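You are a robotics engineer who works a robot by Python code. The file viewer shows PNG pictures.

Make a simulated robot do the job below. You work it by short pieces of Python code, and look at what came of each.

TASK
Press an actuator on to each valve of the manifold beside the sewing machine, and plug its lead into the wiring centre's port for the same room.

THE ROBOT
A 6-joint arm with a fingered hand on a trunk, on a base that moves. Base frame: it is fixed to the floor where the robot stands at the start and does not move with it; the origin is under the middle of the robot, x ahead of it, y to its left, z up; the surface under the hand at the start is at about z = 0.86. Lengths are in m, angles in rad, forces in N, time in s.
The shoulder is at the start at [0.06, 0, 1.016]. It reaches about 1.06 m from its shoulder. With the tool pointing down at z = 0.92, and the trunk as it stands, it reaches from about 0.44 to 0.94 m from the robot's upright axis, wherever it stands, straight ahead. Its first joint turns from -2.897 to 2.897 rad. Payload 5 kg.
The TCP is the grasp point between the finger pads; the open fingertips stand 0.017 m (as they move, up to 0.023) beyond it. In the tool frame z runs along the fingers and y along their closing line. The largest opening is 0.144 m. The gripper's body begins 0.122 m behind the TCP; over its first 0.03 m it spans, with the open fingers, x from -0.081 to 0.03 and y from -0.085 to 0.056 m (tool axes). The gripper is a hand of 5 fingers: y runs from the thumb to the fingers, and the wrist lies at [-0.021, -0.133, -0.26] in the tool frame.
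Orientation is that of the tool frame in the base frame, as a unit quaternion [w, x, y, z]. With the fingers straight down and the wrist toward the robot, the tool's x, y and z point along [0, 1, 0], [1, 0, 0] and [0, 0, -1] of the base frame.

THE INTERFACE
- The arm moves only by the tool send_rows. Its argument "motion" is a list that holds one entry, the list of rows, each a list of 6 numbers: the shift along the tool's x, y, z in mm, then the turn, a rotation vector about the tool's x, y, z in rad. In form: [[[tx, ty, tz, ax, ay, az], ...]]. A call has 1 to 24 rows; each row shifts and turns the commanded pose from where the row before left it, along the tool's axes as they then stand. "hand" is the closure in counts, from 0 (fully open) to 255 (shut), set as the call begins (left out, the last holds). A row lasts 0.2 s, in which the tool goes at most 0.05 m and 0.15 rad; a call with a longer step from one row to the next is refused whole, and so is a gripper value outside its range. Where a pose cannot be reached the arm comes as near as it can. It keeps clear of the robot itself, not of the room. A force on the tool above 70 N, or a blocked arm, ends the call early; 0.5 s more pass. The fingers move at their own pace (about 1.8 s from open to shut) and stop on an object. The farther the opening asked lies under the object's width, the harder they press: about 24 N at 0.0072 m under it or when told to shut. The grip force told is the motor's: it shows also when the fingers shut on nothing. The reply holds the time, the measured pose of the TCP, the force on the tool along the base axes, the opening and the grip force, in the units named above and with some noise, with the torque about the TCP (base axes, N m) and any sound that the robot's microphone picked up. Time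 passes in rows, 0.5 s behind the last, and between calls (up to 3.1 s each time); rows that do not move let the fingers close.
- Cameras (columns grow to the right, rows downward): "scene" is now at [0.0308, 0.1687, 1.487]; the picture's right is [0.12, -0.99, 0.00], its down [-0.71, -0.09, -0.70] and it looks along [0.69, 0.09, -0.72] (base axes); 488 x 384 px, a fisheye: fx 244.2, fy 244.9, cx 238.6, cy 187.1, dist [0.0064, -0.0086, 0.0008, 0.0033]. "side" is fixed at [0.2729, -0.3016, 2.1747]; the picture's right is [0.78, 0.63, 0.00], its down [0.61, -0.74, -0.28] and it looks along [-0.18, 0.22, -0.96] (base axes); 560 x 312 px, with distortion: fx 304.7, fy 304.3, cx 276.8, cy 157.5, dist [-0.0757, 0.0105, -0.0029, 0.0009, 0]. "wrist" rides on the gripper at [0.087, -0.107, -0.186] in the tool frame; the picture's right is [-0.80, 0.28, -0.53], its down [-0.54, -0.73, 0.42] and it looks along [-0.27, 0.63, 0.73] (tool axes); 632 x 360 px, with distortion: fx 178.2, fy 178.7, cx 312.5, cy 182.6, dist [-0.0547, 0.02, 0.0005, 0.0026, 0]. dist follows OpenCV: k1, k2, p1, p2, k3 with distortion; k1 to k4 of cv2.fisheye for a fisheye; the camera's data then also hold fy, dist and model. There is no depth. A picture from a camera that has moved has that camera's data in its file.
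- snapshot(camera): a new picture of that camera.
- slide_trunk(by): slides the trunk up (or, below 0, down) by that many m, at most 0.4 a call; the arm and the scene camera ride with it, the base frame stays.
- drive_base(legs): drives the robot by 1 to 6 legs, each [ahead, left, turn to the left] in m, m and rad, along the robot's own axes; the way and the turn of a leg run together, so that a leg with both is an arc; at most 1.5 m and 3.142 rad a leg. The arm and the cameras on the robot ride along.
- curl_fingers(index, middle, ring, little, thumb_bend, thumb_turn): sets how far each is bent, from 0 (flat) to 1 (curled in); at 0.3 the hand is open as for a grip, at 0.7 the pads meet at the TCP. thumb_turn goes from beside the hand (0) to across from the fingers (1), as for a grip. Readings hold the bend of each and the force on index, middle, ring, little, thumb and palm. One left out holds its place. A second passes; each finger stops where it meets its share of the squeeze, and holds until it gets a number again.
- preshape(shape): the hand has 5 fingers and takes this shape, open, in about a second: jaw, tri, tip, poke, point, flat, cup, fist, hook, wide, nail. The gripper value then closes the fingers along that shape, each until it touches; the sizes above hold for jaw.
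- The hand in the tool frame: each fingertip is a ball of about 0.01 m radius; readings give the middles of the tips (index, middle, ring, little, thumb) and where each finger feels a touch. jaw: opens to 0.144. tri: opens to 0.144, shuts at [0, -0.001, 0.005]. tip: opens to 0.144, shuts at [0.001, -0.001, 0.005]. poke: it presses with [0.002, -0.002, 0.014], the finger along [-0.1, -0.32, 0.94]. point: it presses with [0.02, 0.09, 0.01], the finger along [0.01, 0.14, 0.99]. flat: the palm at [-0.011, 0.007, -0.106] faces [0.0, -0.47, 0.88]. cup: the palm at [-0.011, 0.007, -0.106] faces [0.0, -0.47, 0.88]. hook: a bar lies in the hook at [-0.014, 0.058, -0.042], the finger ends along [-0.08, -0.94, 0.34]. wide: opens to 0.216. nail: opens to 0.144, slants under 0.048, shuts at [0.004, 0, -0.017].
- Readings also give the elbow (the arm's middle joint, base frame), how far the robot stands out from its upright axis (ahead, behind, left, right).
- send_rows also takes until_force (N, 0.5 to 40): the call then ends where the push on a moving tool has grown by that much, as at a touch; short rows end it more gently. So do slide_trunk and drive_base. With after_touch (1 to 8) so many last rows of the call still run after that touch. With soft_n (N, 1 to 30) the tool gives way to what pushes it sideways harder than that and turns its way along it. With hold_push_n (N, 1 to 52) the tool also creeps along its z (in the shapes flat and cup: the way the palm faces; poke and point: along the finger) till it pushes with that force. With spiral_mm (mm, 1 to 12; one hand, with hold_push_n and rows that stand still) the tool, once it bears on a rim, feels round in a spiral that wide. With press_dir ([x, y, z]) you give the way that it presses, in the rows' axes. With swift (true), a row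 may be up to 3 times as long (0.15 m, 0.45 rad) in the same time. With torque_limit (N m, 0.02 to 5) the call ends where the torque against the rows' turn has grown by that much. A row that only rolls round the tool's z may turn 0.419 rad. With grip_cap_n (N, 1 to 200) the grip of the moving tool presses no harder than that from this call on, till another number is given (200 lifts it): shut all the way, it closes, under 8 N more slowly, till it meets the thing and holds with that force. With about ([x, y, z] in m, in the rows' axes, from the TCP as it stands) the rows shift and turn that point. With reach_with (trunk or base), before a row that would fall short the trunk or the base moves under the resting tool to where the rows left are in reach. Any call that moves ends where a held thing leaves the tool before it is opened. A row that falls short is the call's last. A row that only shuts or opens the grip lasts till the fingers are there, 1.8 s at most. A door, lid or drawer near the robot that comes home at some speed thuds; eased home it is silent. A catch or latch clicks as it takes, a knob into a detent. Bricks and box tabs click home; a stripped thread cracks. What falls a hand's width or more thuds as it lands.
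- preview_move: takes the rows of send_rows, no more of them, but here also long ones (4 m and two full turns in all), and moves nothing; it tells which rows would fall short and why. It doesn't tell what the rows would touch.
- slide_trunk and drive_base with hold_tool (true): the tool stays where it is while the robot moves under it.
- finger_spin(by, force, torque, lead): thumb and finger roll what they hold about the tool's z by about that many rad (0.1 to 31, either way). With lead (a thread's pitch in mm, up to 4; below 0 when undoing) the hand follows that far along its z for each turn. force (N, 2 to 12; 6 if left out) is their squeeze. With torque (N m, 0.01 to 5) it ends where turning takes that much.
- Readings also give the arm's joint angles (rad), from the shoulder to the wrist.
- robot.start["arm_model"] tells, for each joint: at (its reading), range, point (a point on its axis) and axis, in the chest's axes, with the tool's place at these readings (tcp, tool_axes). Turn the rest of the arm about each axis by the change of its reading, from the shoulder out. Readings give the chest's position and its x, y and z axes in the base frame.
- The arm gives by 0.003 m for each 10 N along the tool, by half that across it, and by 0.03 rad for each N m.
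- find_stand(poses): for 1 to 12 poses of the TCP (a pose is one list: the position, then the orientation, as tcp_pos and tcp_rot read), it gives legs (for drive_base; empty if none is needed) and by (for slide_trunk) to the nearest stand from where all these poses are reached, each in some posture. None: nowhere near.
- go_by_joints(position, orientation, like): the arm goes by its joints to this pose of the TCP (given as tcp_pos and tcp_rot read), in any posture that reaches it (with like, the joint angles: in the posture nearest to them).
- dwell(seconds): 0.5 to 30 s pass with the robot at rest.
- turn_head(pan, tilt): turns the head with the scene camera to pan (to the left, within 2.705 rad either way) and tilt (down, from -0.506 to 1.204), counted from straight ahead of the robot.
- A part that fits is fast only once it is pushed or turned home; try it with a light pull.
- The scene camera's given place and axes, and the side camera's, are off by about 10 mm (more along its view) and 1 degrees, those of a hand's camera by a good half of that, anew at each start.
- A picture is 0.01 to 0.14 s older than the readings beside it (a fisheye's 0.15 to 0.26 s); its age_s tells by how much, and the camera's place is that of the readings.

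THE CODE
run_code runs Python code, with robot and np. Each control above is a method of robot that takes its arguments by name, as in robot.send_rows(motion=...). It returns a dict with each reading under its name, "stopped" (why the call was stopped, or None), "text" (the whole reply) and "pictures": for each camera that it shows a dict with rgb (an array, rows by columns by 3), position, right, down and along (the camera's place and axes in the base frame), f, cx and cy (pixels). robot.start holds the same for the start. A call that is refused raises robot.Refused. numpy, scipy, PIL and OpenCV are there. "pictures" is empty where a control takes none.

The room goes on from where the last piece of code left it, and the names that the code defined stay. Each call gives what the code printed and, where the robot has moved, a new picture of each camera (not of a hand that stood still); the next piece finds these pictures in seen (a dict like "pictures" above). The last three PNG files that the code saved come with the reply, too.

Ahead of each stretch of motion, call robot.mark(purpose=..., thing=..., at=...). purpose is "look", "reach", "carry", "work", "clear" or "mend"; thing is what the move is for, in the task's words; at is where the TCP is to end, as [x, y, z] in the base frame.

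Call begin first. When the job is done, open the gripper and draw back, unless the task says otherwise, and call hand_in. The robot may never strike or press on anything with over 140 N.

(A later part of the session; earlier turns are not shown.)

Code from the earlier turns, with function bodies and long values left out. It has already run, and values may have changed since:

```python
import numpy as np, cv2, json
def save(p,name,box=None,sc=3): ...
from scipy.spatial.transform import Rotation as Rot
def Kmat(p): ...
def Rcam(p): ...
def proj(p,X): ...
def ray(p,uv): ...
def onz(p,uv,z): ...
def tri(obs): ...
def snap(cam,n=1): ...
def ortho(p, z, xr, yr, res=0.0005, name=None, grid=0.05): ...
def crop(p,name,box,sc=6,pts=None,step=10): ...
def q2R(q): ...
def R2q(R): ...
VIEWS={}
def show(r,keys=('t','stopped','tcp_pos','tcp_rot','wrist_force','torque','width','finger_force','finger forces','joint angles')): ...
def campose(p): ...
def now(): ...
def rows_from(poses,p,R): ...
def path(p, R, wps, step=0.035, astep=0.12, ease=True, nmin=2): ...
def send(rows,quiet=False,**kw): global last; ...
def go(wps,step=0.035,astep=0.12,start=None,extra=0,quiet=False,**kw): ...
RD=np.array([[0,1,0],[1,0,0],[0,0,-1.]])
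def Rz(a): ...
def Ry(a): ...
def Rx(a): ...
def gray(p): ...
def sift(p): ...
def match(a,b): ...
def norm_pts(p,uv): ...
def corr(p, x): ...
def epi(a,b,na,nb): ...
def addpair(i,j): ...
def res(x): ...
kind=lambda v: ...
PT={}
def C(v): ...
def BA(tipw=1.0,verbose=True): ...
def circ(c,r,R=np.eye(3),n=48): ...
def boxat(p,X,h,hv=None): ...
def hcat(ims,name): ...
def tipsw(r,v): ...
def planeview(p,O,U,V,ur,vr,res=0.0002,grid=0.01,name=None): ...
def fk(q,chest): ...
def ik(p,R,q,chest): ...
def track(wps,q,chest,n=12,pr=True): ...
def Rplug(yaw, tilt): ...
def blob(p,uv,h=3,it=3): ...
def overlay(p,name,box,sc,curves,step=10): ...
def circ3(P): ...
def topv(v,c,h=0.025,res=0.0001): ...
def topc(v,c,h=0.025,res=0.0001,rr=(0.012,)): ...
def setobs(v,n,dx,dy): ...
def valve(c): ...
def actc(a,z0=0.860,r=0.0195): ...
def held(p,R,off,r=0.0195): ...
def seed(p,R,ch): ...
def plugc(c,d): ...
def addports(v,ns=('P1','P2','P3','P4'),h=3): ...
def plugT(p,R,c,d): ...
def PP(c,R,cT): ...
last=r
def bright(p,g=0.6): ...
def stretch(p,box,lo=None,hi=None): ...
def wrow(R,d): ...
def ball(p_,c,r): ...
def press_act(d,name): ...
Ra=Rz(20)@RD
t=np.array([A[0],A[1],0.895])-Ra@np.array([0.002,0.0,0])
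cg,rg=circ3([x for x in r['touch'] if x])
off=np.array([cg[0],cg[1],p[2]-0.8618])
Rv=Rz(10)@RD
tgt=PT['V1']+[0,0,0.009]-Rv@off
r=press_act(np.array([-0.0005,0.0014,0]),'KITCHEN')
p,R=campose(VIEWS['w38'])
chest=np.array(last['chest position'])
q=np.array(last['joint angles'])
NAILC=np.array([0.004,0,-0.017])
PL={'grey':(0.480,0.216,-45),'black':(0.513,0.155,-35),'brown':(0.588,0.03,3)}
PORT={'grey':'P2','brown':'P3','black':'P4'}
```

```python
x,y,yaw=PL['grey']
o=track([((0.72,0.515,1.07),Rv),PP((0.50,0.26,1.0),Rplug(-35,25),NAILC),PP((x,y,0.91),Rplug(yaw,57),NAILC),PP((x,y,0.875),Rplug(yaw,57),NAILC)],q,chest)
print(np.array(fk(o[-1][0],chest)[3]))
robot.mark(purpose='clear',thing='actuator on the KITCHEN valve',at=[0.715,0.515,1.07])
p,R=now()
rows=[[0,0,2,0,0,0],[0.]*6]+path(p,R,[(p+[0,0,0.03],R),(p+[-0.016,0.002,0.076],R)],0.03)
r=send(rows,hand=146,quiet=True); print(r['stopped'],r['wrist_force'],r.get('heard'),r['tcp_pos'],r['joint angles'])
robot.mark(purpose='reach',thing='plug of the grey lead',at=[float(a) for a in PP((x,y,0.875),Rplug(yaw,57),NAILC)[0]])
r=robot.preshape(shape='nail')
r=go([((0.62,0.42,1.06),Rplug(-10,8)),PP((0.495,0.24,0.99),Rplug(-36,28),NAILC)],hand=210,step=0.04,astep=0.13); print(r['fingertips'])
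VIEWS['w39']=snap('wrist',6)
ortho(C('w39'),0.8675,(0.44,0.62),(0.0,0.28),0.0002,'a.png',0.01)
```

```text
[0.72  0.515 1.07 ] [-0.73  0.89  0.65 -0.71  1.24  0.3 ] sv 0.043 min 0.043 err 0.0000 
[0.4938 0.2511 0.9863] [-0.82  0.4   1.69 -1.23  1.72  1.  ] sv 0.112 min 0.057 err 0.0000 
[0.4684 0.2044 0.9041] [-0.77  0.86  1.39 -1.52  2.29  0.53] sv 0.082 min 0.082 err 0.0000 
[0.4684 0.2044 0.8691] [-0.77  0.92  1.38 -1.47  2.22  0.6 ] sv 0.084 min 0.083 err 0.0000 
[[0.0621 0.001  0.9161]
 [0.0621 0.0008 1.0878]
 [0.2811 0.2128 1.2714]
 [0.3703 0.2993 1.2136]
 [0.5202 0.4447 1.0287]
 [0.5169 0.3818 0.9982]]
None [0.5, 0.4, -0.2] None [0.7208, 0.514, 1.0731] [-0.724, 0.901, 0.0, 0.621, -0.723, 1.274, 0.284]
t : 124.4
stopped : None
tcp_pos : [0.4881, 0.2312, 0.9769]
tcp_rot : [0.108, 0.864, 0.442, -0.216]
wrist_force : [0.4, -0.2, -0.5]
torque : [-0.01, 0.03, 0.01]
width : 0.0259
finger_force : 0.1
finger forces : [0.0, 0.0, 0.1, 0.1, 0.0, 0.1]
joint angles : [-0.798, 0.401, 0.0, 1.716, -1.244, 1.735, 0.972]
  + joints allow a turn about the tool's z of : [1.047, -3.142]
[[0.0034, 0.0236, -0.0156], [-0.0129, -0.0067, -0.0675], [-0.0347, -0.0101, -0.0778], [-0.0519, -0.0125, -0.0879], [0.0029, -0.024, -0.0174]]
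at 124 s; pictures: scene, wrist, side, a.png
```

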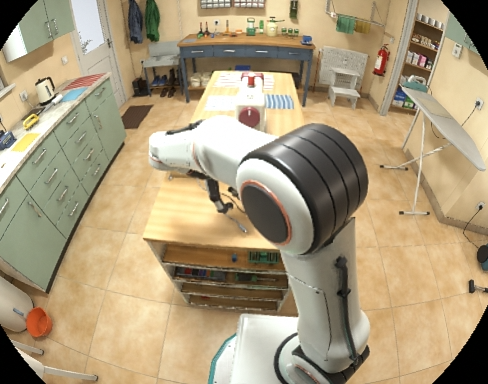

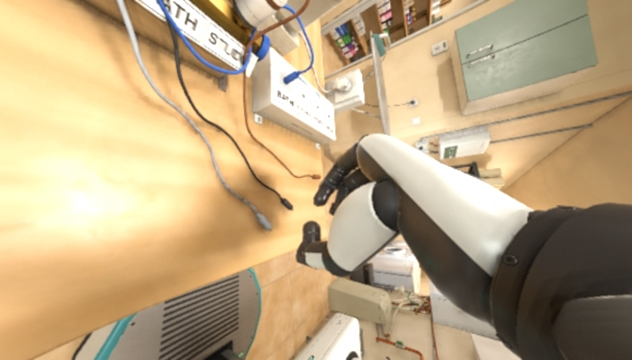

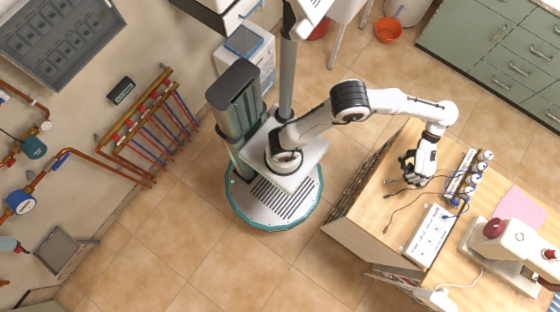

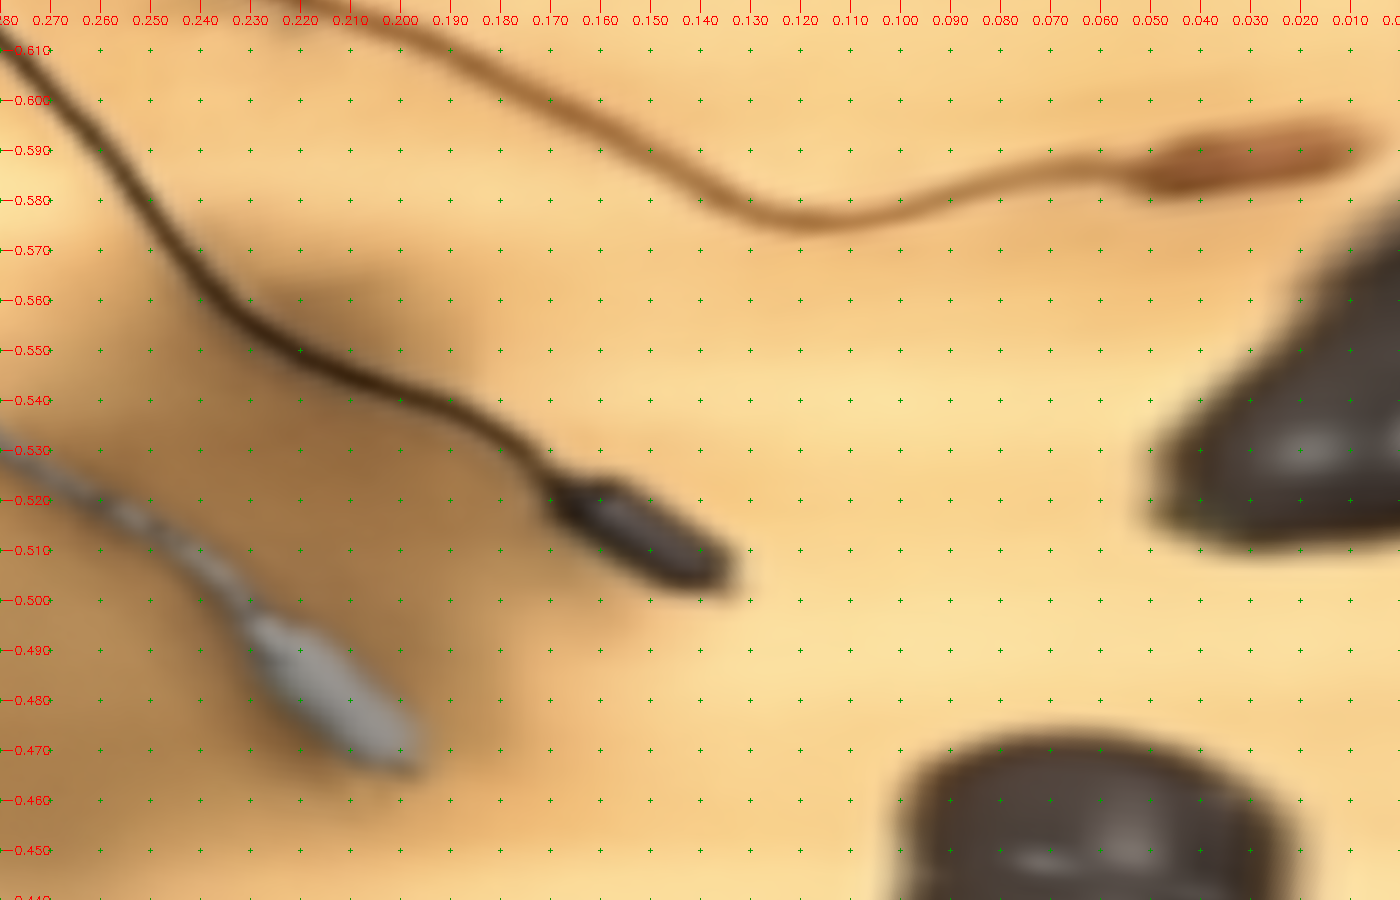

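```python
def down_to_plug(c,yaw,tag):
    Rg=Rplug(yaw,57); dirw=Rz(yaw)@np.array([0,-1.,0]); G=np.array([c[0],c[1],0])-0.003*dirw
    r=go([PP(G+[0,0,0.925],Rplug(yaw,51),NAILC),PP(G+[0,0,0.892],Rg,NAILC)],step=0.025,astep=0.12,quiet=True); print(r['stopped'],r['wrist_force'])
    VIEWS[tag+'a']=snap('wrist',4)
    r=go([PP(G+[0,0,0.864],Rg,NAILC)],step=0.004,until_force=3)
    v=VIEWS[tag]=snap('wrist',4); p,R=campose(v); print(p,np.degrees(Rot.from_matrix(Rg.T@R).as_rotvec()),[x[0] for x in tipsw(r,v)][::4],r['fingertips'])
    if 'touch' in r: print([p+R@np.array(t) for t in r['touch'] if t])
    print('cam',C(v)['position'])
    hcat([overlay(C(k),None,(280,180,345,245),11,plugc([c[0],c[1],0.8675],dirw)+tipsw(r,VIEWS[k])) for k in (tag+'a',tag)],'a.png')
    return r
r=down_to_plug((0.4805,0.2135),-44.5,'w40')
VIEWS['sc40']=snap('scene',6); pc=C('sc40'); overlay(pc,'b.png',boxat(pc,[0.48,0.25,0.89],45,35),12,plugc([0.4805,0.2135,0.8675],Rz(-44.5)@[0,-1,0]))
```

```text
None [-0.3, -0.1, 0.1]
t : 128.8
stopped : stopped in row 7: the force on the tool changed by as much as was asked; the commanded pose now lies on the row's line, as far along as the tool got
tcp_pos : [0.4719, 0.2032, 0.8651]
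tcp_rot : [0.183, 0.81, 0.34, -0.442]
wrist_force : [0.0, -0.7, 0.4]
torque : [-0.02, -0.03, 0.0]
width : 0.0259
finger_force : 0.1
finger forces : [0.0, 0.1, 0.1, 0.1, 0.1, 0.1]
joint angles : [-0.764, 0.923, 0.0, 1.374, -1.466, 2.211, 0.606]
  + joints allow a turn about the tool's z of : [0.349, -2.967]
  + stopped in row 7 : the force on the tool changed by as much as was asked; the commanded pose now lies on the row's line, as far along as the tool got
[0.4714 0.2041 0.8651] [ 0.0596 -0.065  -0.0907] [array([0.4987, 0.1982, 0.8707]), array([0.4656, 0.2324, 0.8722])] [[0.0034, 0.0236, -0.0156], [-0.0129, -0.0067, -0.0675], [-0.0347, -0.0101, -0.0778], [-0.0519, -0.0125, -0.0879], [0.0029, -0.024, -0.0174]]
cam [0.5412 0.4372 0.8997]
at 129 s; pictures: scene, wrist, side, a.png, b.png
```

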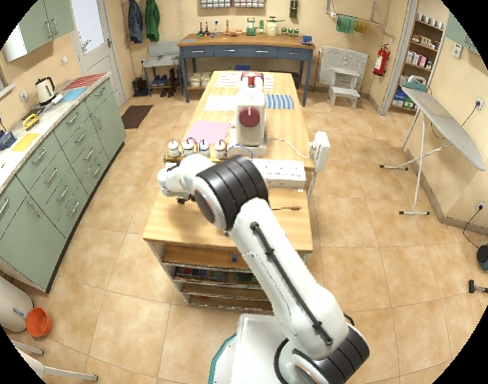

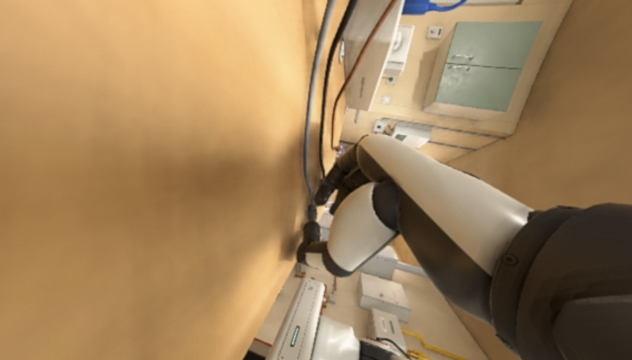

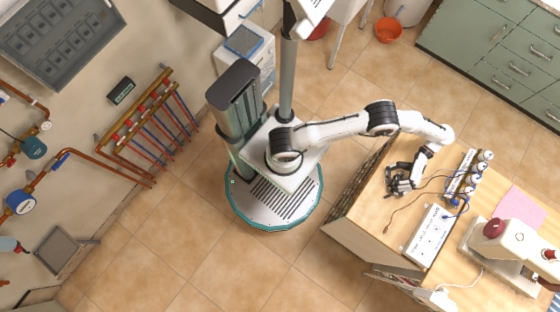

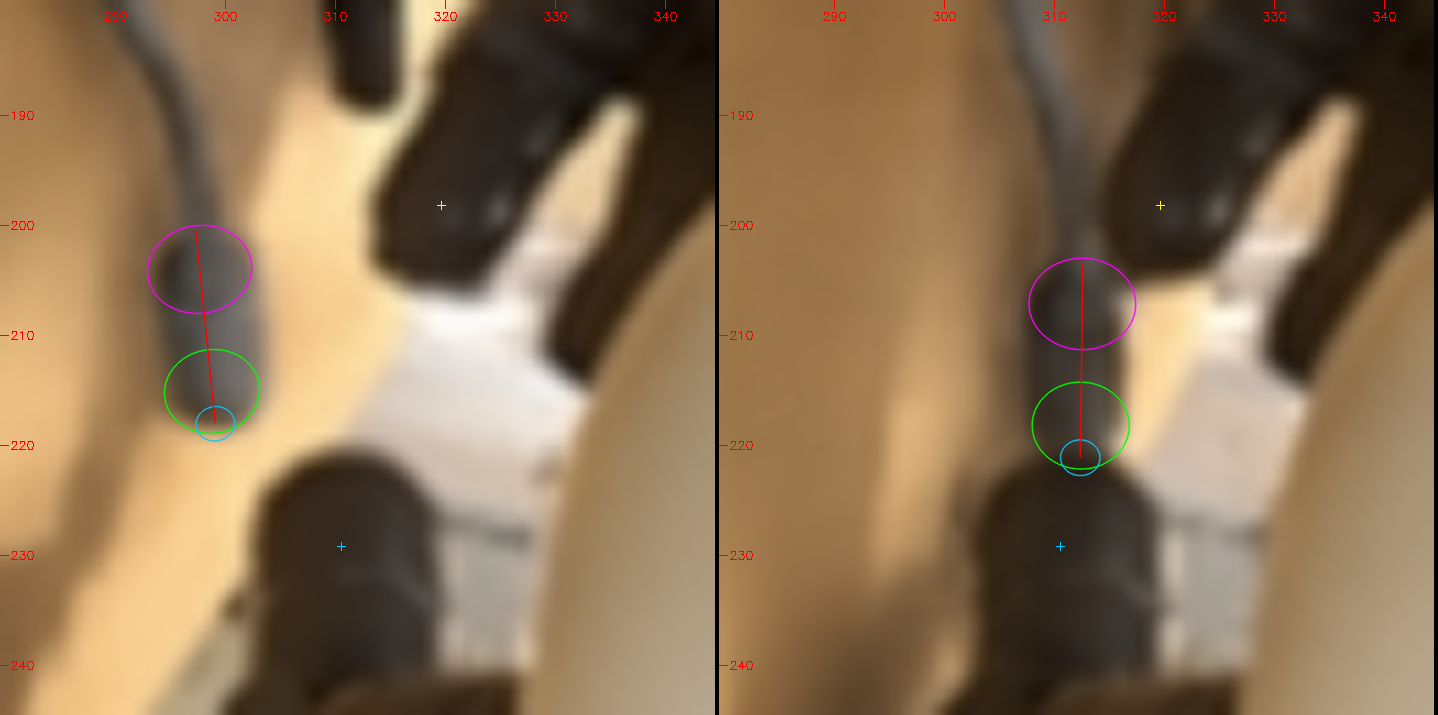

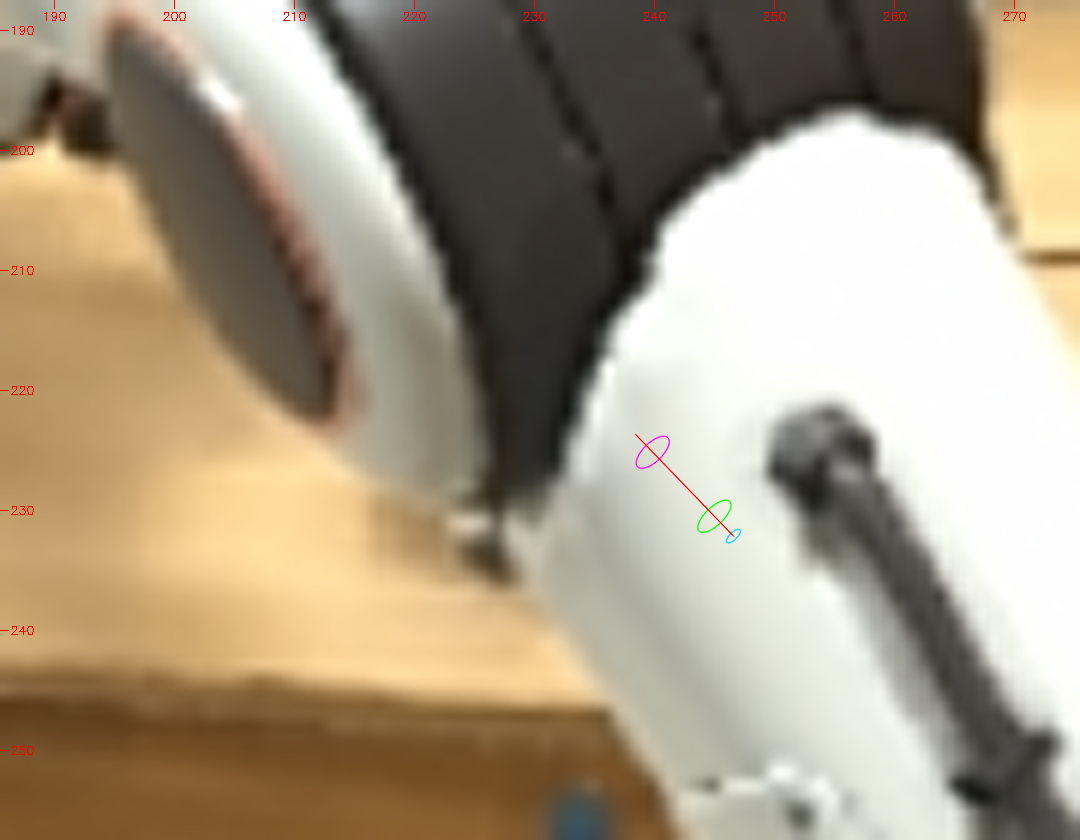

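```python
nA=[0.839,0.0,0.545]
r=send([[0.]*6]*3,hold_push_n=3,press_dir=nA,quiet=True); print(r['wrist_force'],r['torque'],r['finger forces'],r.get('touch'),r['tcp_pos'])
assert max(r['finger forces'])>1
r=send([[0.]*6]*4,hand=255,grip_cap_n=5,hold_push_n=3,press_dir=nA)
v=VIEWS['w41']=snap('wrist',4); p,R=campose(v); print(p,[x[0] for x in tipsw(r,v)][::4],r['fingertips'])
if 'touch' in r: print([p+R@np.array(t) for t in r['touch'] if t])
overlay(bright(C(v)),'a.png',(285,180,340,240),15,plugc([0.4805,0.2135,0.8675],Rz(-44.5)@[0,-1,0])+tipsw(r,v))
```

```text
[-1.3, 0.5, 2.8] [0.01, 0.0, -0.02] [0.5, 0.0, 0.1, 0.1, 2.3, 0.1] [[0.0089, 0.0182, -0.005], None, None, None, [0.0096, -0.0168, -0.0073]] [0.4718, 0.2038, 0.8639]
t : 130.9
stopped : None
tcp_pos : [0.474, 0.2038, 0.865]
tcp_rot : [0.183, 0.811, 0.34, -0.44]
wrist_force : [0.6, -1.5, 5.3]
torque : [0.0, -0.11, -0.02]
width : 0.0067
finger_force : 4.8
finger forces : [6.2, 0.1, 0.1, 0.0, 0.9, 0.1]
joint angles : [-0.764, 0.925, 0.0, 1.37, -1.47, 2.211, 0.606]
  + mean force : [0.62, -1.1, 4.93]
  + touch : [[0.0095, 0.008, -0.0061], None, None, None, [0.0056, -0.0064, -0.0153]]
  + joints allow a turn about the tool's z of : [0.349, -2.967]
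[0.4739 0.203  0.8666] [array([0.4942, 0.2045, 0.8719]), array([0.4738, 0.2264, 0.8732])] [[0.0039, 0.0134, -0.0157], [-0.0129, -0.0067, -0.0675], [-0.0347, -0.0101, -0.0778], [-0.0519, -0.0125, -0.0879], [0.0035, -0.0165, -0.0176]]
[array([0.4868, 0.2047, 0.8619]), array([0.4805, 0.2188, 0.8702])]
at 131 s; pictures: scene, wrist, side, a.png
```

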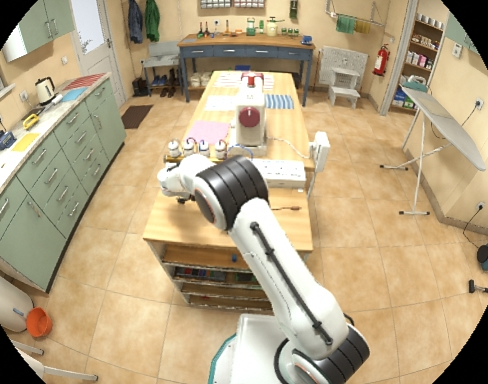

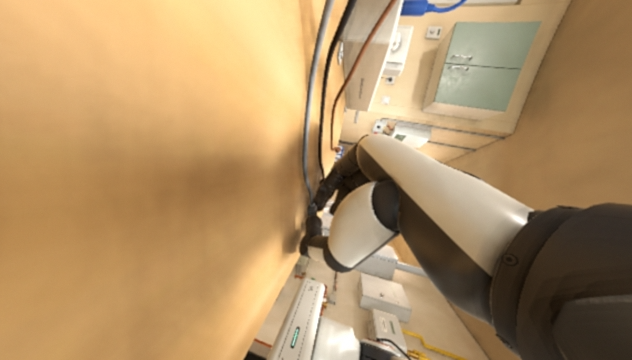

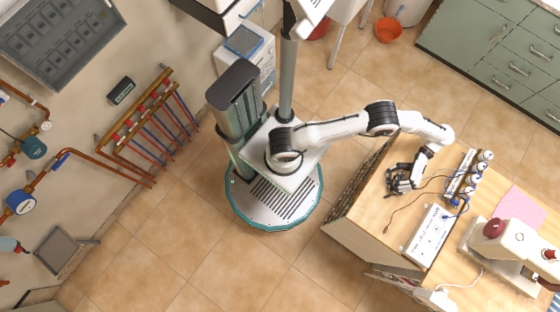

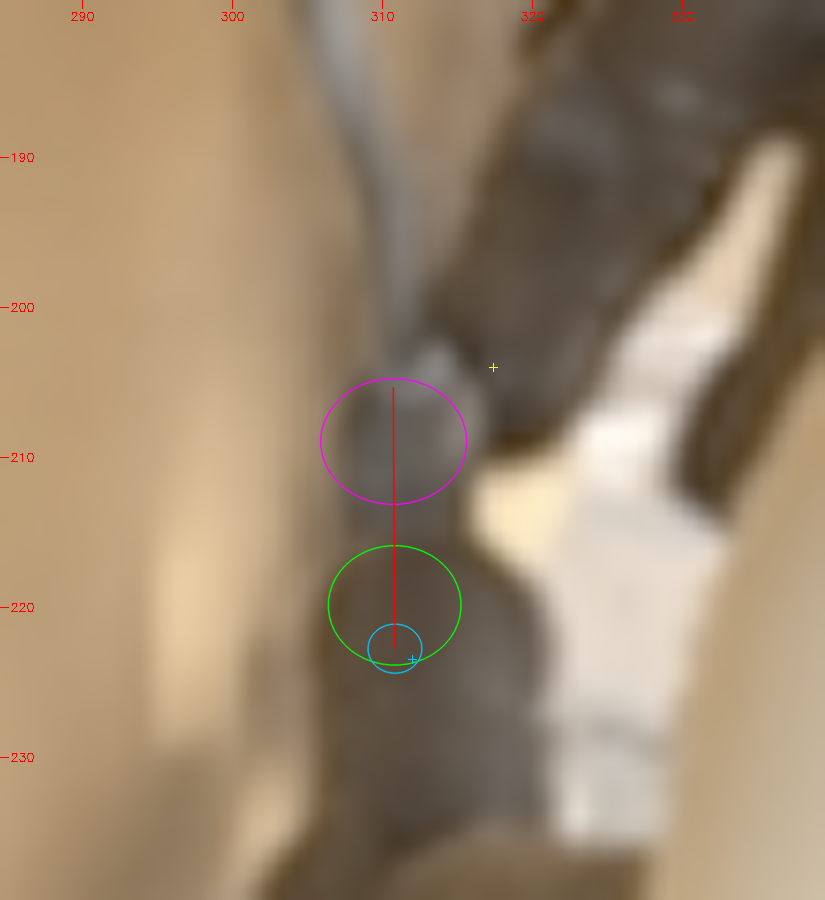

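```python
r=send([[0.]*6]*5,hand=255,grip_cap_n=12,hold_push_n=2,press_dir=nA)
v=VIEWS['w42']=snap('wrist',4); p,R=campose(v); print(p,[x[0] for x in tipsw(r,v)][::4],r['fingertips'])
if 'touch' in r: print([p+R@np.array(t) for t in r['touch'] if t])
overlay(bright(C(v)),'a.png',(285,180,340,240),15,plugc([0.4805,0.2135,0.8675],Rz(-44.5)@[0,-1,0])+tipsw(r,v))
```

```text
t : 132.4
stopped : None
tcp_pos : [0.4717, 0.2039, 0.8645]
tcp_rot : [0.183, 0.81, 0.34, -0.441]
wrist_force : [-0.1, -0.1, 4.0]
torque : [0.05, -0.04, 0.01]
width : 0.0065
finger_force : 11.0
finger forces : [8.7, 0.0, 0.0, 0.0, 6.6, 0.1]
joint angles : [-0.764, 0.923, 0.0, 1.375, -1.466, 2.21, 0.607]
  + mean force : [0.15, -0.46, 2.69]
  + touch : [[0.0083, 0.006, -0.0116], None, None, None, [0.006, -0.0063, -0.0147]]
  + joints allow a turn about the tool's z of : [0.349, -2.967]
[0.4712 0.2026 0.8653] [array([0.4921, 0.2053, 0.869 ]), array([0.4721, 0.2256, 0.8721])] [[0.0059, 0.013, -0.0159], [-0.0128, -0.0039, -0.0827], [-0.0354, -0.0067, -0.0918], [-0.0517, -0.0078, -0.0993], [0.0036, -0.0155, -0.0179]]
[array([0.4855, 0.2086, 0.8647]), array([0.4777, 0.2182, 0.8683])]
at 132 s; pictures: scene, wrist, side, a.png
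```

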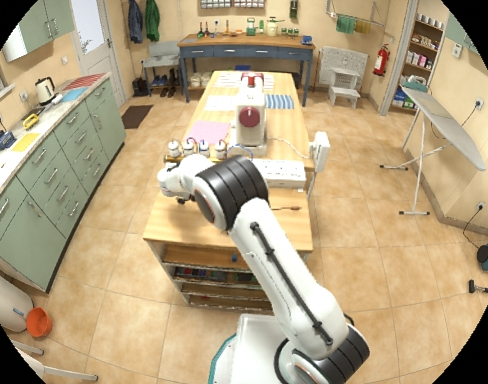

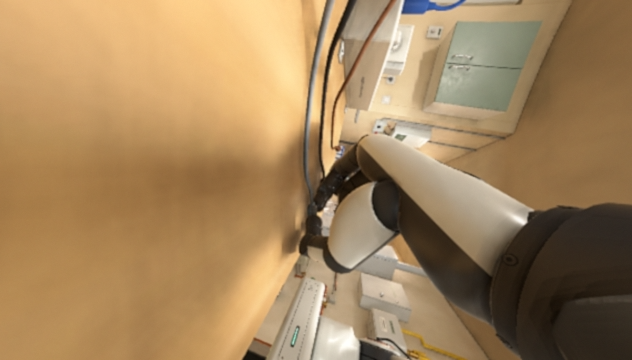

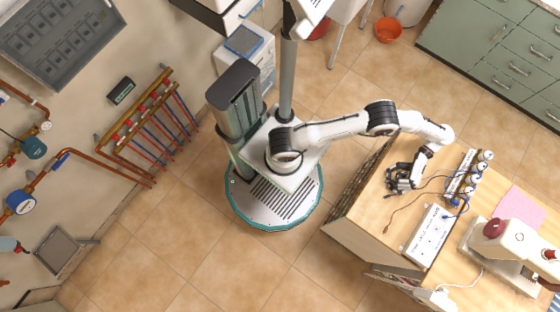

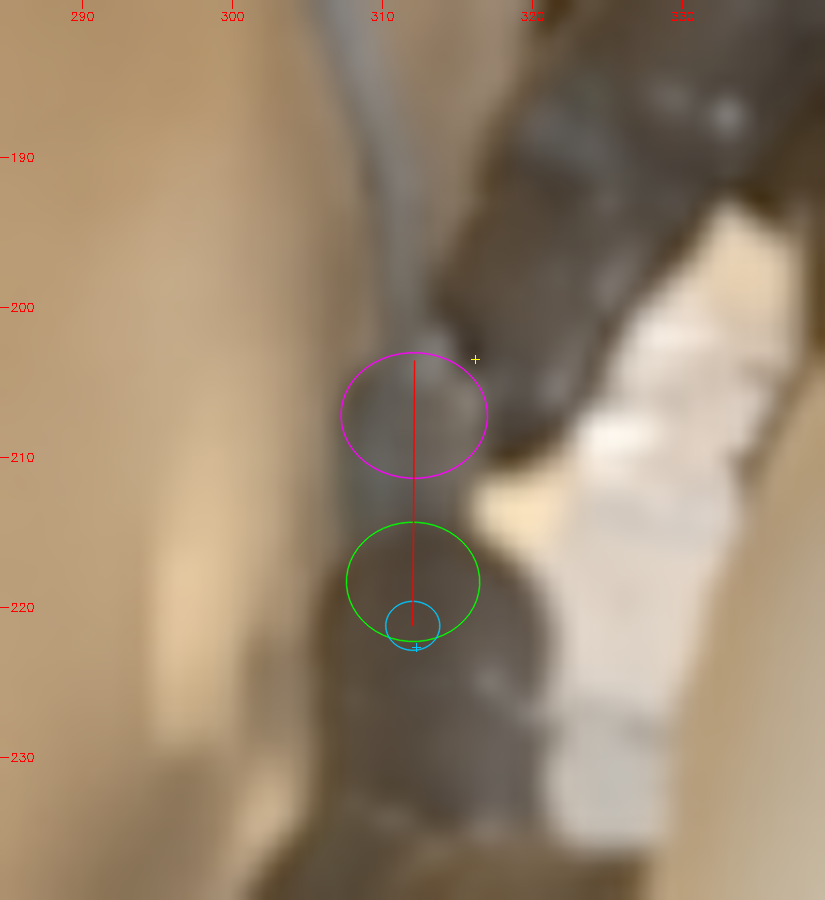

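```python
p42,R42=campose(VIEWS['w42']); cA=R42.T@(np.array([0.4805,0.2135,0.8675])-p42); dA=R42.T@(Rz(-44.5)@[0,-1,0]); print(cA,dA)
robot.mark(purpose='carry',thing='plug of the grey lead to the KITCHEN port',at=[0.748,0.153,0.92])
up=-np.array(nA)*8
r=send([[*map(float,up),0,0,0]]*3,grip_cap_n=16)
v=VIEWS['w43']=snap('wrist',6); p,R=campose(v); print(p,r['fingertips'])
hcat([overlay(bright(C(k)),None,(295,185,335,230),17,plugT(*campose(VIEWS[k]),cA,dA)) for k in ('w42','w43')],'a.png')
```

```text
[ 0.0059 -0.001  -0.0131] [-0.5448  0.0015  0.8386]
t : 133.5
stopped : None
tcp_pos : [0.4706, 0.2039, 0.8882]
tcp_rot : [0.182, 0.81, 0.34, -0.441]
wrist_force : [0.0, 0.0, 0.9]
torque : [0.01, -0.01, 0.01]
width : 0.0058
finger_force : 7.4
finger forces : [5.9, 0.0, 0.1, 0.0, 6.1, 0.0]
joint angles : [-0.766, 0.881, 0.0, 1.382, -1.496, 2.251, 0.559]
  + touch : [[0.0069, 0.005, -0.0146], None, None, None, [0.0057, -0.0066, -0.0135]]
  + joints allow a turn about the tool's z of : [0.349, -2.967]
[0.4712 0.2037 0.8902] [[0.0046, 0.0121, -0.016], [-0.0126, -0.0032, -0.084], [-0.0361, -0.006, -0.0925], [-0.052, -0.0078, -0.1001], [0.0036, -0.0155, -0.0179]]
at 133 s; pictures: scene, wrist, side, a.png
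```

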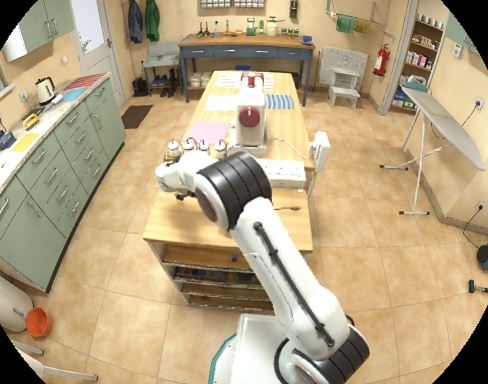

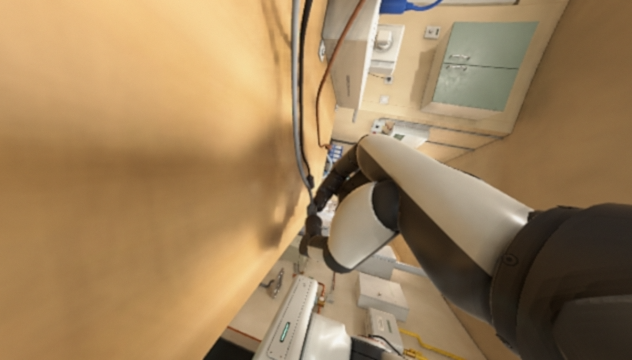

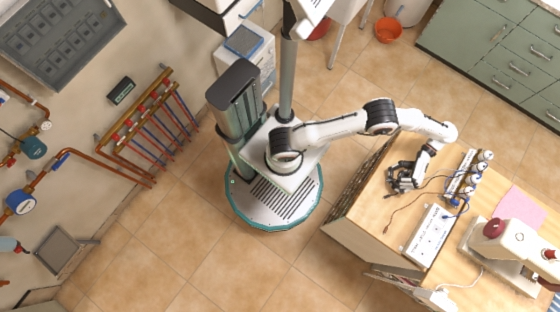

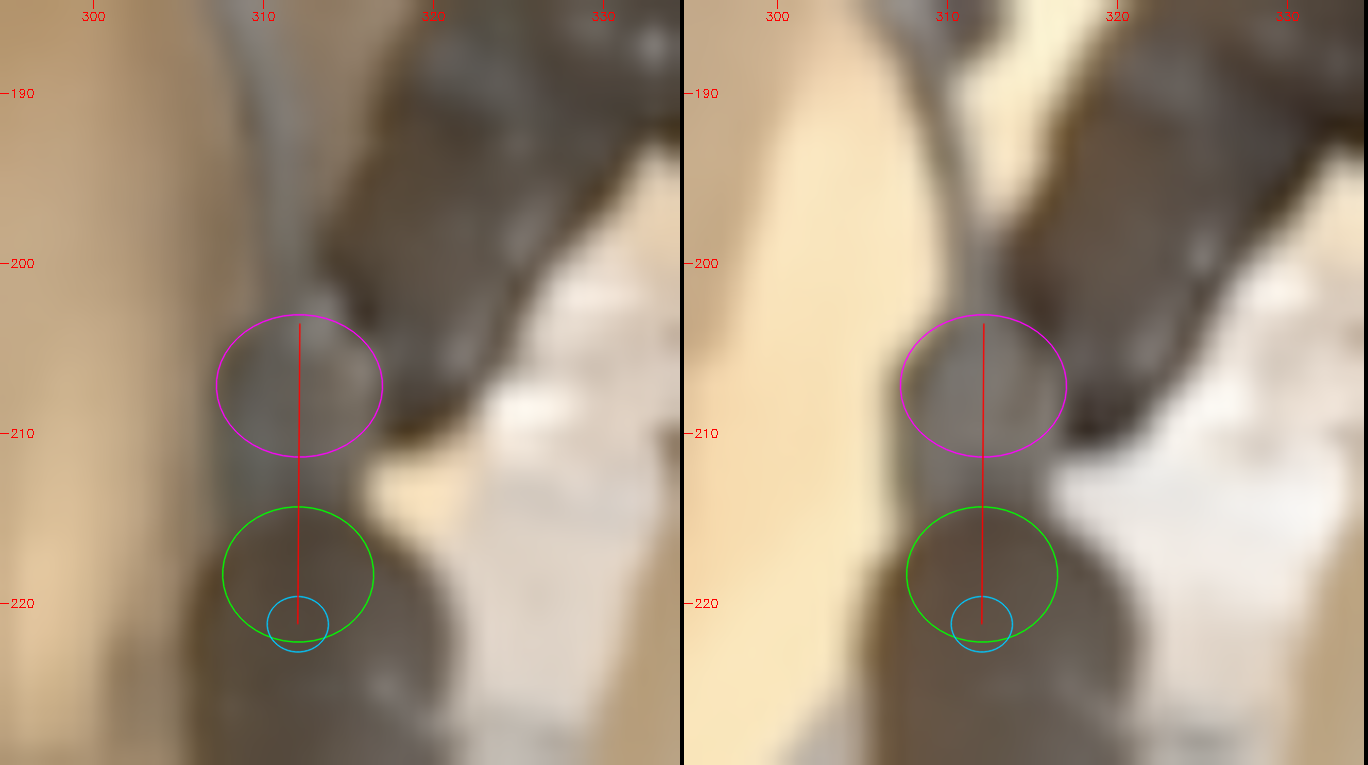

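```python
cA=cA+0.0006*np.array(nA); yi=-60; Ri=Rplug(yi,-33); nw=Ri@np.array(nA); print(nw,Ri@dA)
tipA=cA+0.0225*dA
hov=PT['P2']-0.02*nw+[0,0,0.014]
wps=[PP((0.495,0.21,0.935),Rplug(-46,50),cA),PP((0.58,0.175,0.985),Rplug(-52,12),cA),PP(hov-0.045*nw+[0,0,0.022],Rplug(yi,-27),tipA),PP(hov,Ri,tipA)]
r=go(wps,step=0.028,astep=0.125); print(r['fingertips'])
v=VIEWS['w44']=snap('wrist',8); p,R=campose(v); print(p,p+R@tipA,R@dA)
overlay(bright(C(v),0.8),'a.png',(265,180,345,250),14,plugT(p,R,cA,dA)+[circ(PT[n],0.003) for n in ('P2','P3')])
VIEWS['sc44']=snap('scene',8); pc=C('sc44'); overlay(pc,'b.png',boxat(pc,PT['P2'],45,35),12,plugT(p,R,cA,dA))
VIEWS['sd44']=snap('side',8); pc=C('sd44'); overlay(pc,'c.png',boxat(pc,PT['P2'],45,45),11,plugT(p,R,cA,dA))
```

```text
[ 0.8664  0.5002 -0.0001] [ 0.0006 -0.0014 -1.    ]
t : 137.1
stopped : None
tcp_pos : [0.7274, 0.1412, 0.937]
tcp_rot : [-0.075, 0.926, 0.249, 0.275]
wrist_force : [0.3, 0.9, 0.2]
torque : [-0.02, 0.04, -0.01]
width : 0.0046
finger_force : 7.6
finger forces : [10.2, 0.0, 0.0, 0.0, 10.2, 0.0]
joint angles : [-0.363, 0.387, 0.0, 1.948, -1.518, 0.654, 2.555]
  + touch : [[0.0052, 0.0052, -0.0126], None, None, None, [0.0055, -0.0079, -0.0122]]
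  + joints allow a turn about the tool's z of : [2.967, -0.524]
[[0.0046, 0.0121, -0.016], [-0.0125, -0.0029, -0.0831], [-0.0361, -0.006, -0.0925], [-0.052, -0.0078, -0.1001], [0.0024, -0.0143, -0.0181]]
[0.7271 0.1401 0.9378] [0.7252 0.1402 0.9295] [ 0.003  -0.0002 -1.    ]
at 137 s; pictures: scene, wrist, side, a.png, b.png, c.png
```

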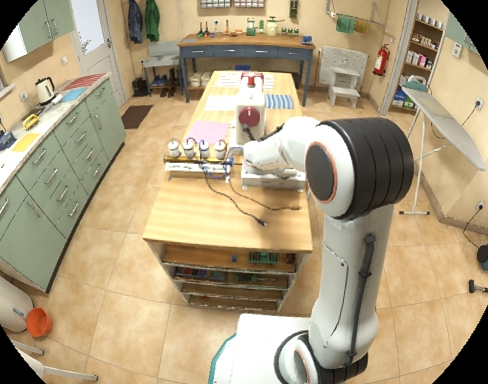

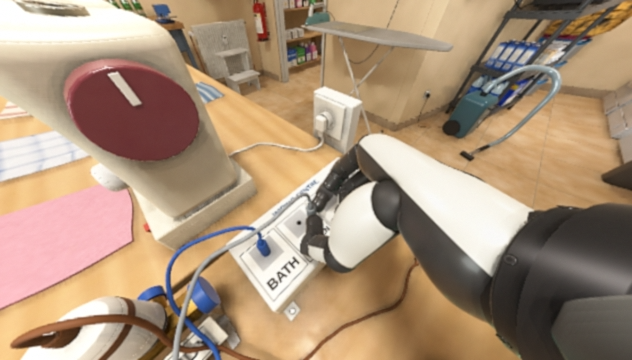

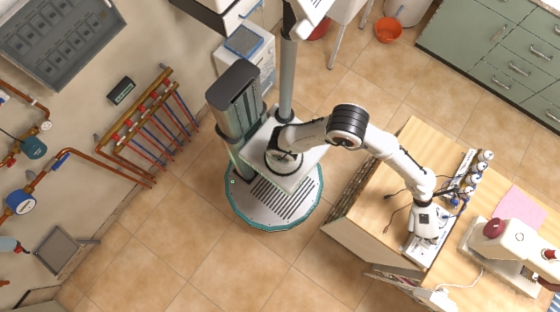

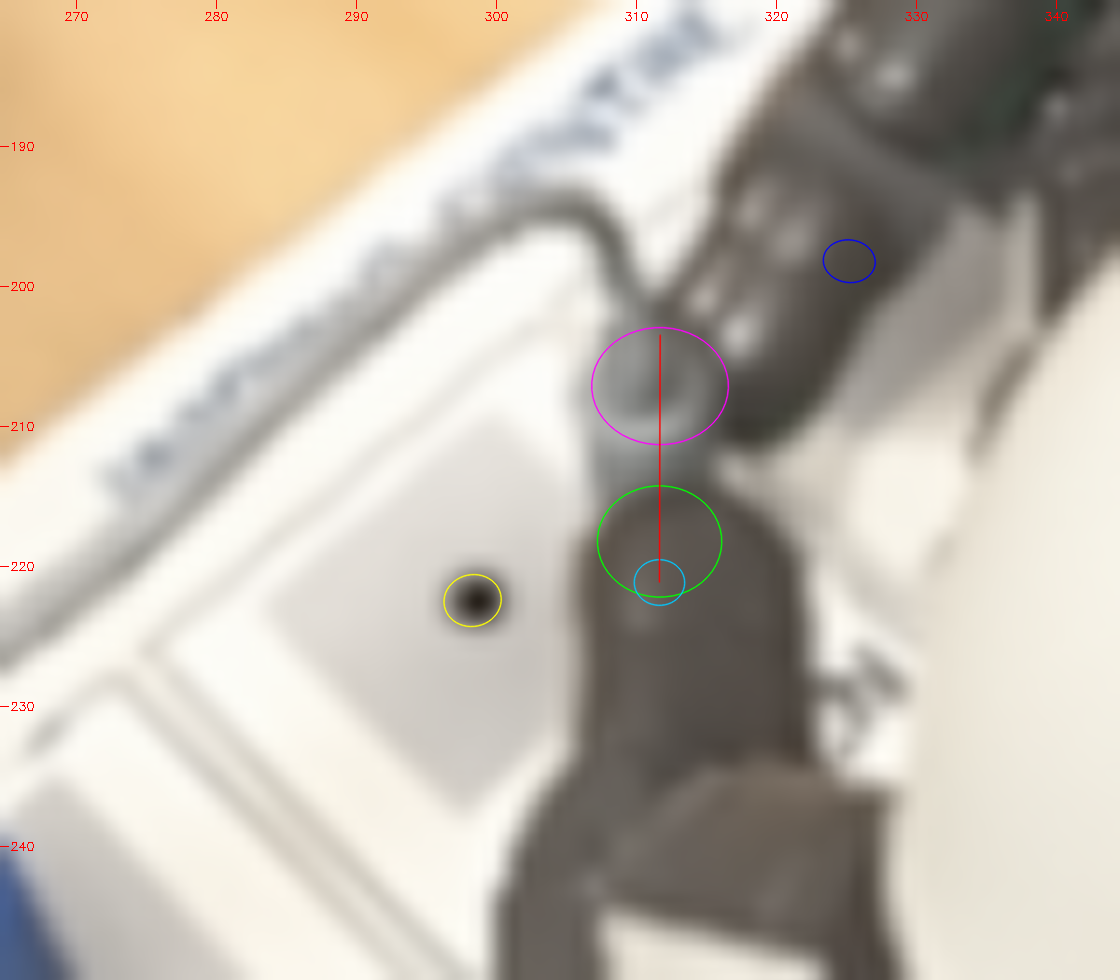

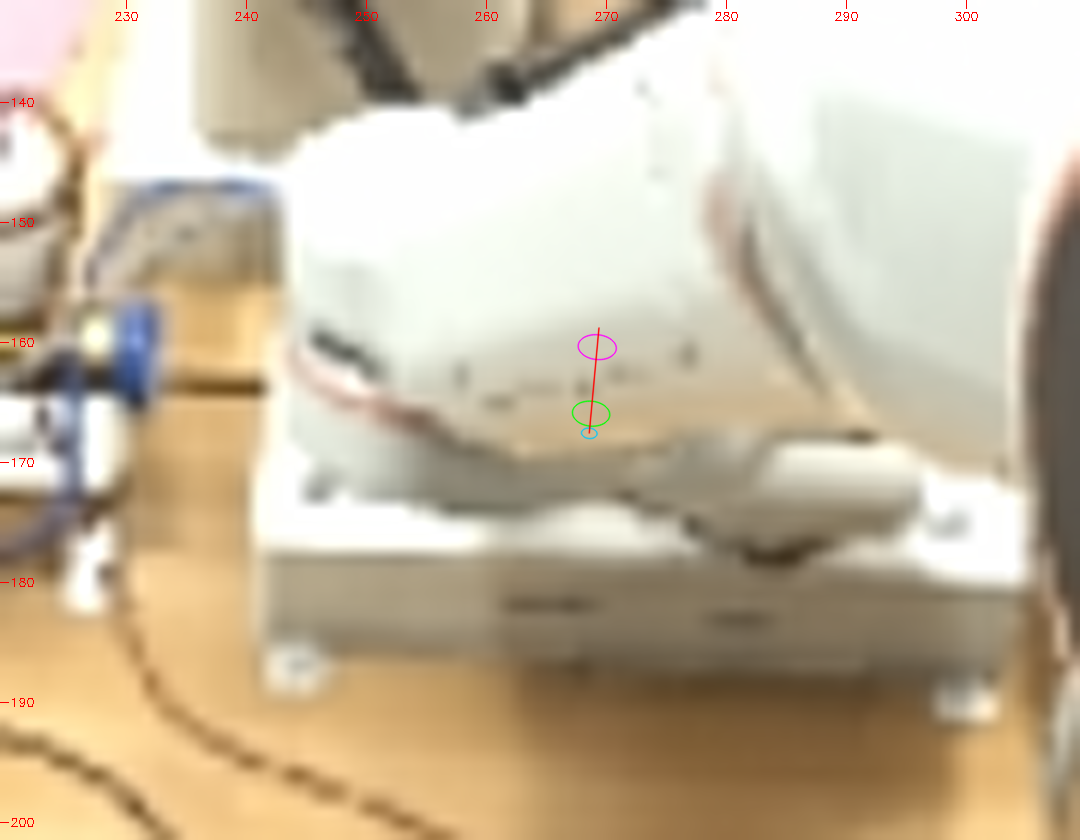

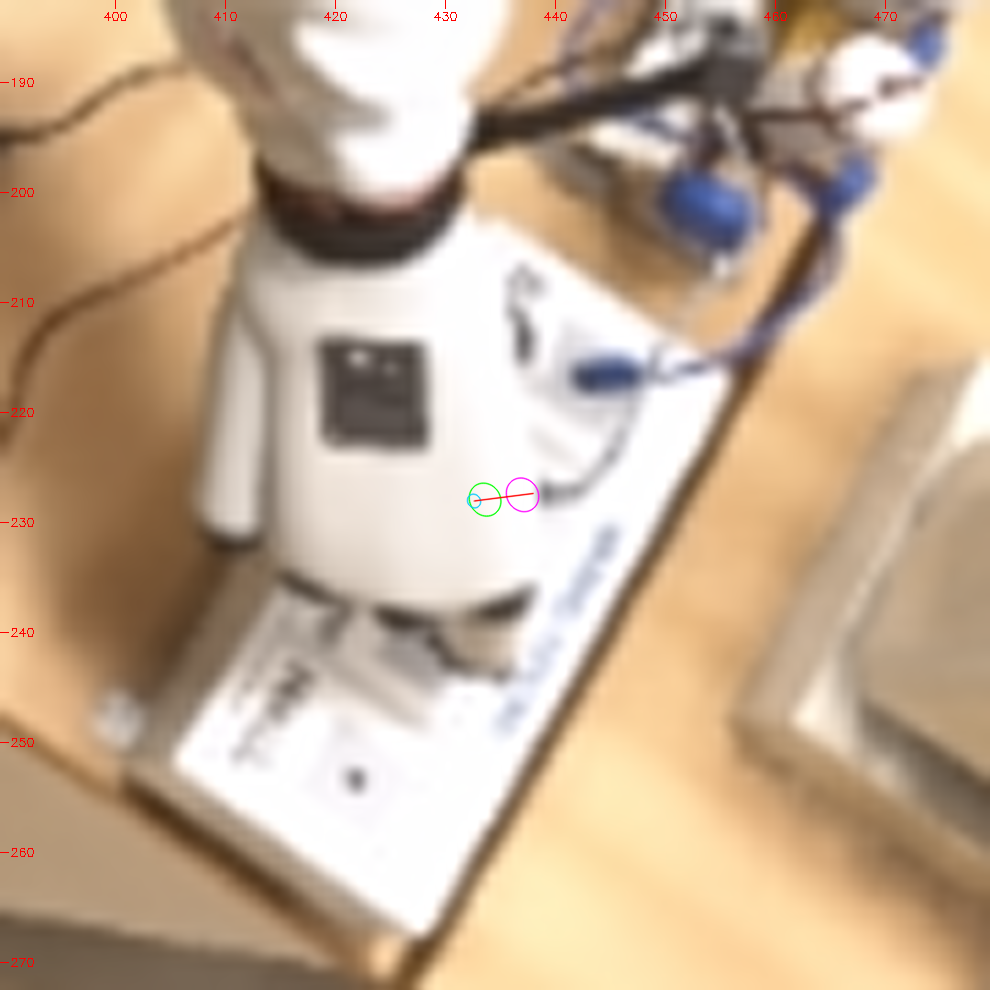

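```python
def edges(v,rows_,x0=303,x1=320):
    g=np.asarray(VIEWS[v]['rgb'],np.float32).mean(2)
    for y in rows_: print(v,y,np.round(g[y,x0:x1]).astype(int))
edges('w44',range(202,219,2))
box=(298,194,324,224)
hcat([overlay(stretch(C(k),box),None,box,28,plugT(*campose(VIEWS[k]),cA,dA)[:2],step=2) for k in ('w43','w44')],'a.png')
g=proj(C('w44'),PT['P2'])[0]; hb=blob(VIEWS['w44'],g,4); print(g,hb,onz(C('w44'),hb,PT['P2'][2]),PT['P2'])
```

```text
w44 202 [238 230 231 238 227 184 142 116  91  73  81 105 114 104 127 133 112]
w44 204 [237 237 230 222 195 139 128 126 107  90  82  77  79 115 157 136  96]
w44 206 [250 248 230 197 162 132 129 124 104  86  87  94  83  73  73  66  58]
w44 208 [250 245 215 175 155 135 122 109  92  88  99 102  84  61  48  46  46]
w44 210 [248 248 232 196 163 157 153 152 151 143 126 101  74  55  41  39  42]
w44 212 [231 239 237 203 144 127 129 125 115  99  87  79  79  98 106  94 102]
w44 214 [213 217 220 199 147 115 106  95  84  74  66  63  69 100 136 141 142]
w44 216 [208 208 209 194 150  98  72  63  60  59  60  61  63  62  61  75  97]
w44 218 [201 201 183 141  95  68  66  69  70  69  66  66  65  65  62  58  57]
[298.2585 222.3842] (298.64, 222.43) [0.742  0.1505 0.9158] [0.7424 0.1509 0.9158]
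at 137 s; pictures: a.png
```

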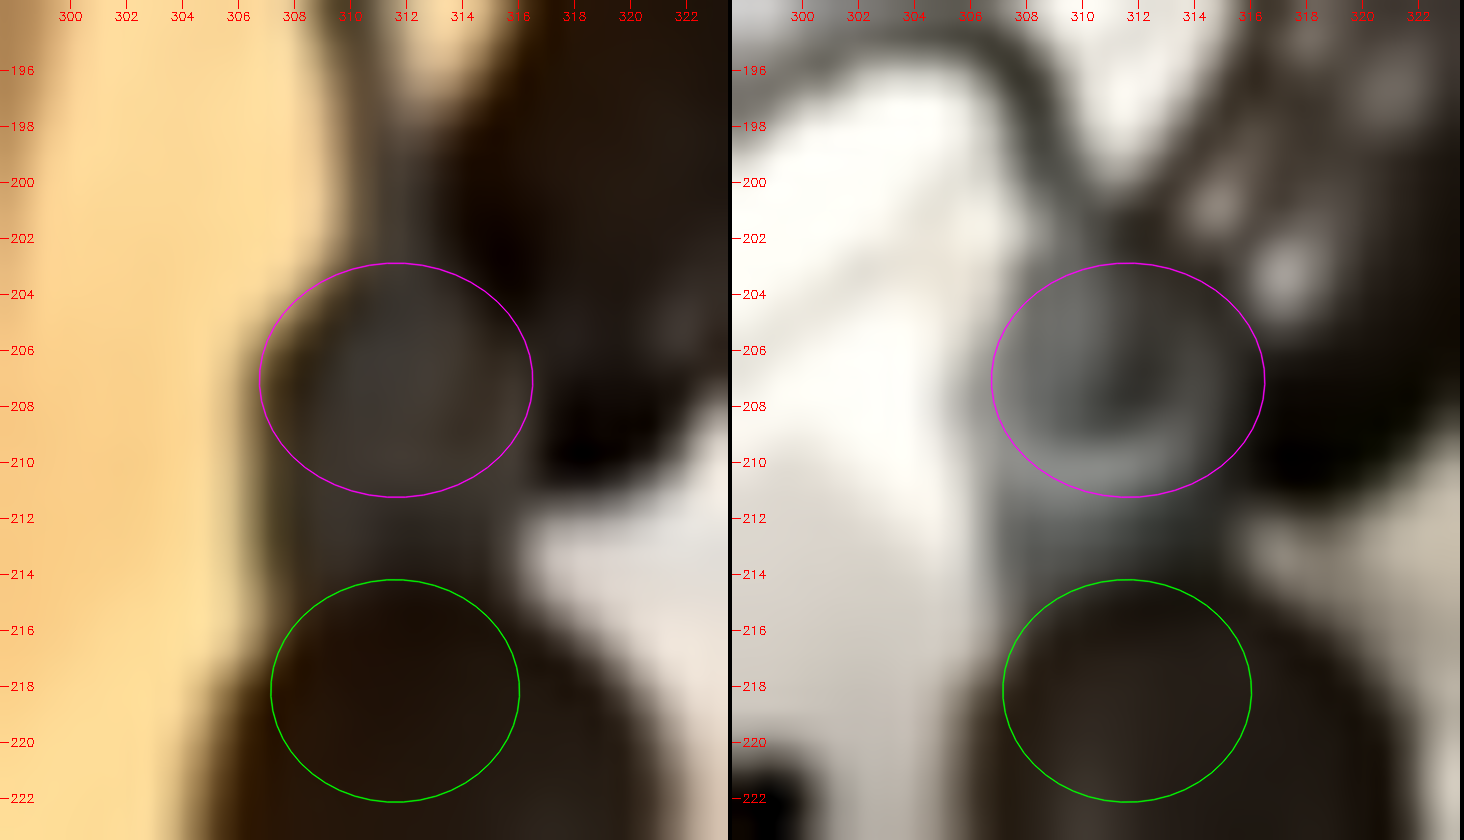

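```python
tipG=tipA-0.001*np.array(nA)+[0,-0.0003,0]
p,R=now(); H=onz(C('w44'),hb,PT['P2'][2]); d=H-(p+R@tipG); print(d)
robot.mark(purpose='work',thing='plug the grey lead into the KITCHEN port',at=[float(a) for a in p+d-[0,0,0.009]])
r=go([(p+d*[0.8,0.8,0.35],R),(p+d+[0,0,0.005],R)],step=0.009,quiet=True); print(r['wrist_force'],r['tcp_pos'])
p,R=now(); print('tip',p+R@tipG,'hole',H)
v=VIEWS['w45']=snap('wrist',6)
overlay(bright(C(v),0.8),'a.png',(250,185,335,265),12,plugT(p,R,tipG-0.0225*dA,dA)+[circ(PT[n],0.003) for n in ('P2','P1')]+[np.array([PT['P2']+Rz(2.7)@np.array([a,b,0])*0.0155 for a,b in [(1,1),(1,-1),(-1,-1),(-1,1),(1,1)]])])
p,R=campose(VIEWS['w44']); overlay(bright(C('w44'),0.8),'b.png',(250,185,335,265),12,plugT(p,R,tipG-0.0225*dA,dA)+[circ(PT[n],0.003) for n in ('P2','P1')]+[np.array([PT['P2']+Rz(2.7)@np.array([a,b,0])*0.0155 for a,b in [(1,1),(1,-1),(-1,-1),(-1,1),(1,1)]])])
```

```text
[ 0.0177  0.0106 -0.0137]
[0.1, -0.1, -0.7] [0.7441, 0.151, 0.9279]
tip [0.7405 0.1502 0.9217] hole [0.742  0.1505 0.9158]
at 138 s; pictures: scene, wrist, side, a.png, b.png
```

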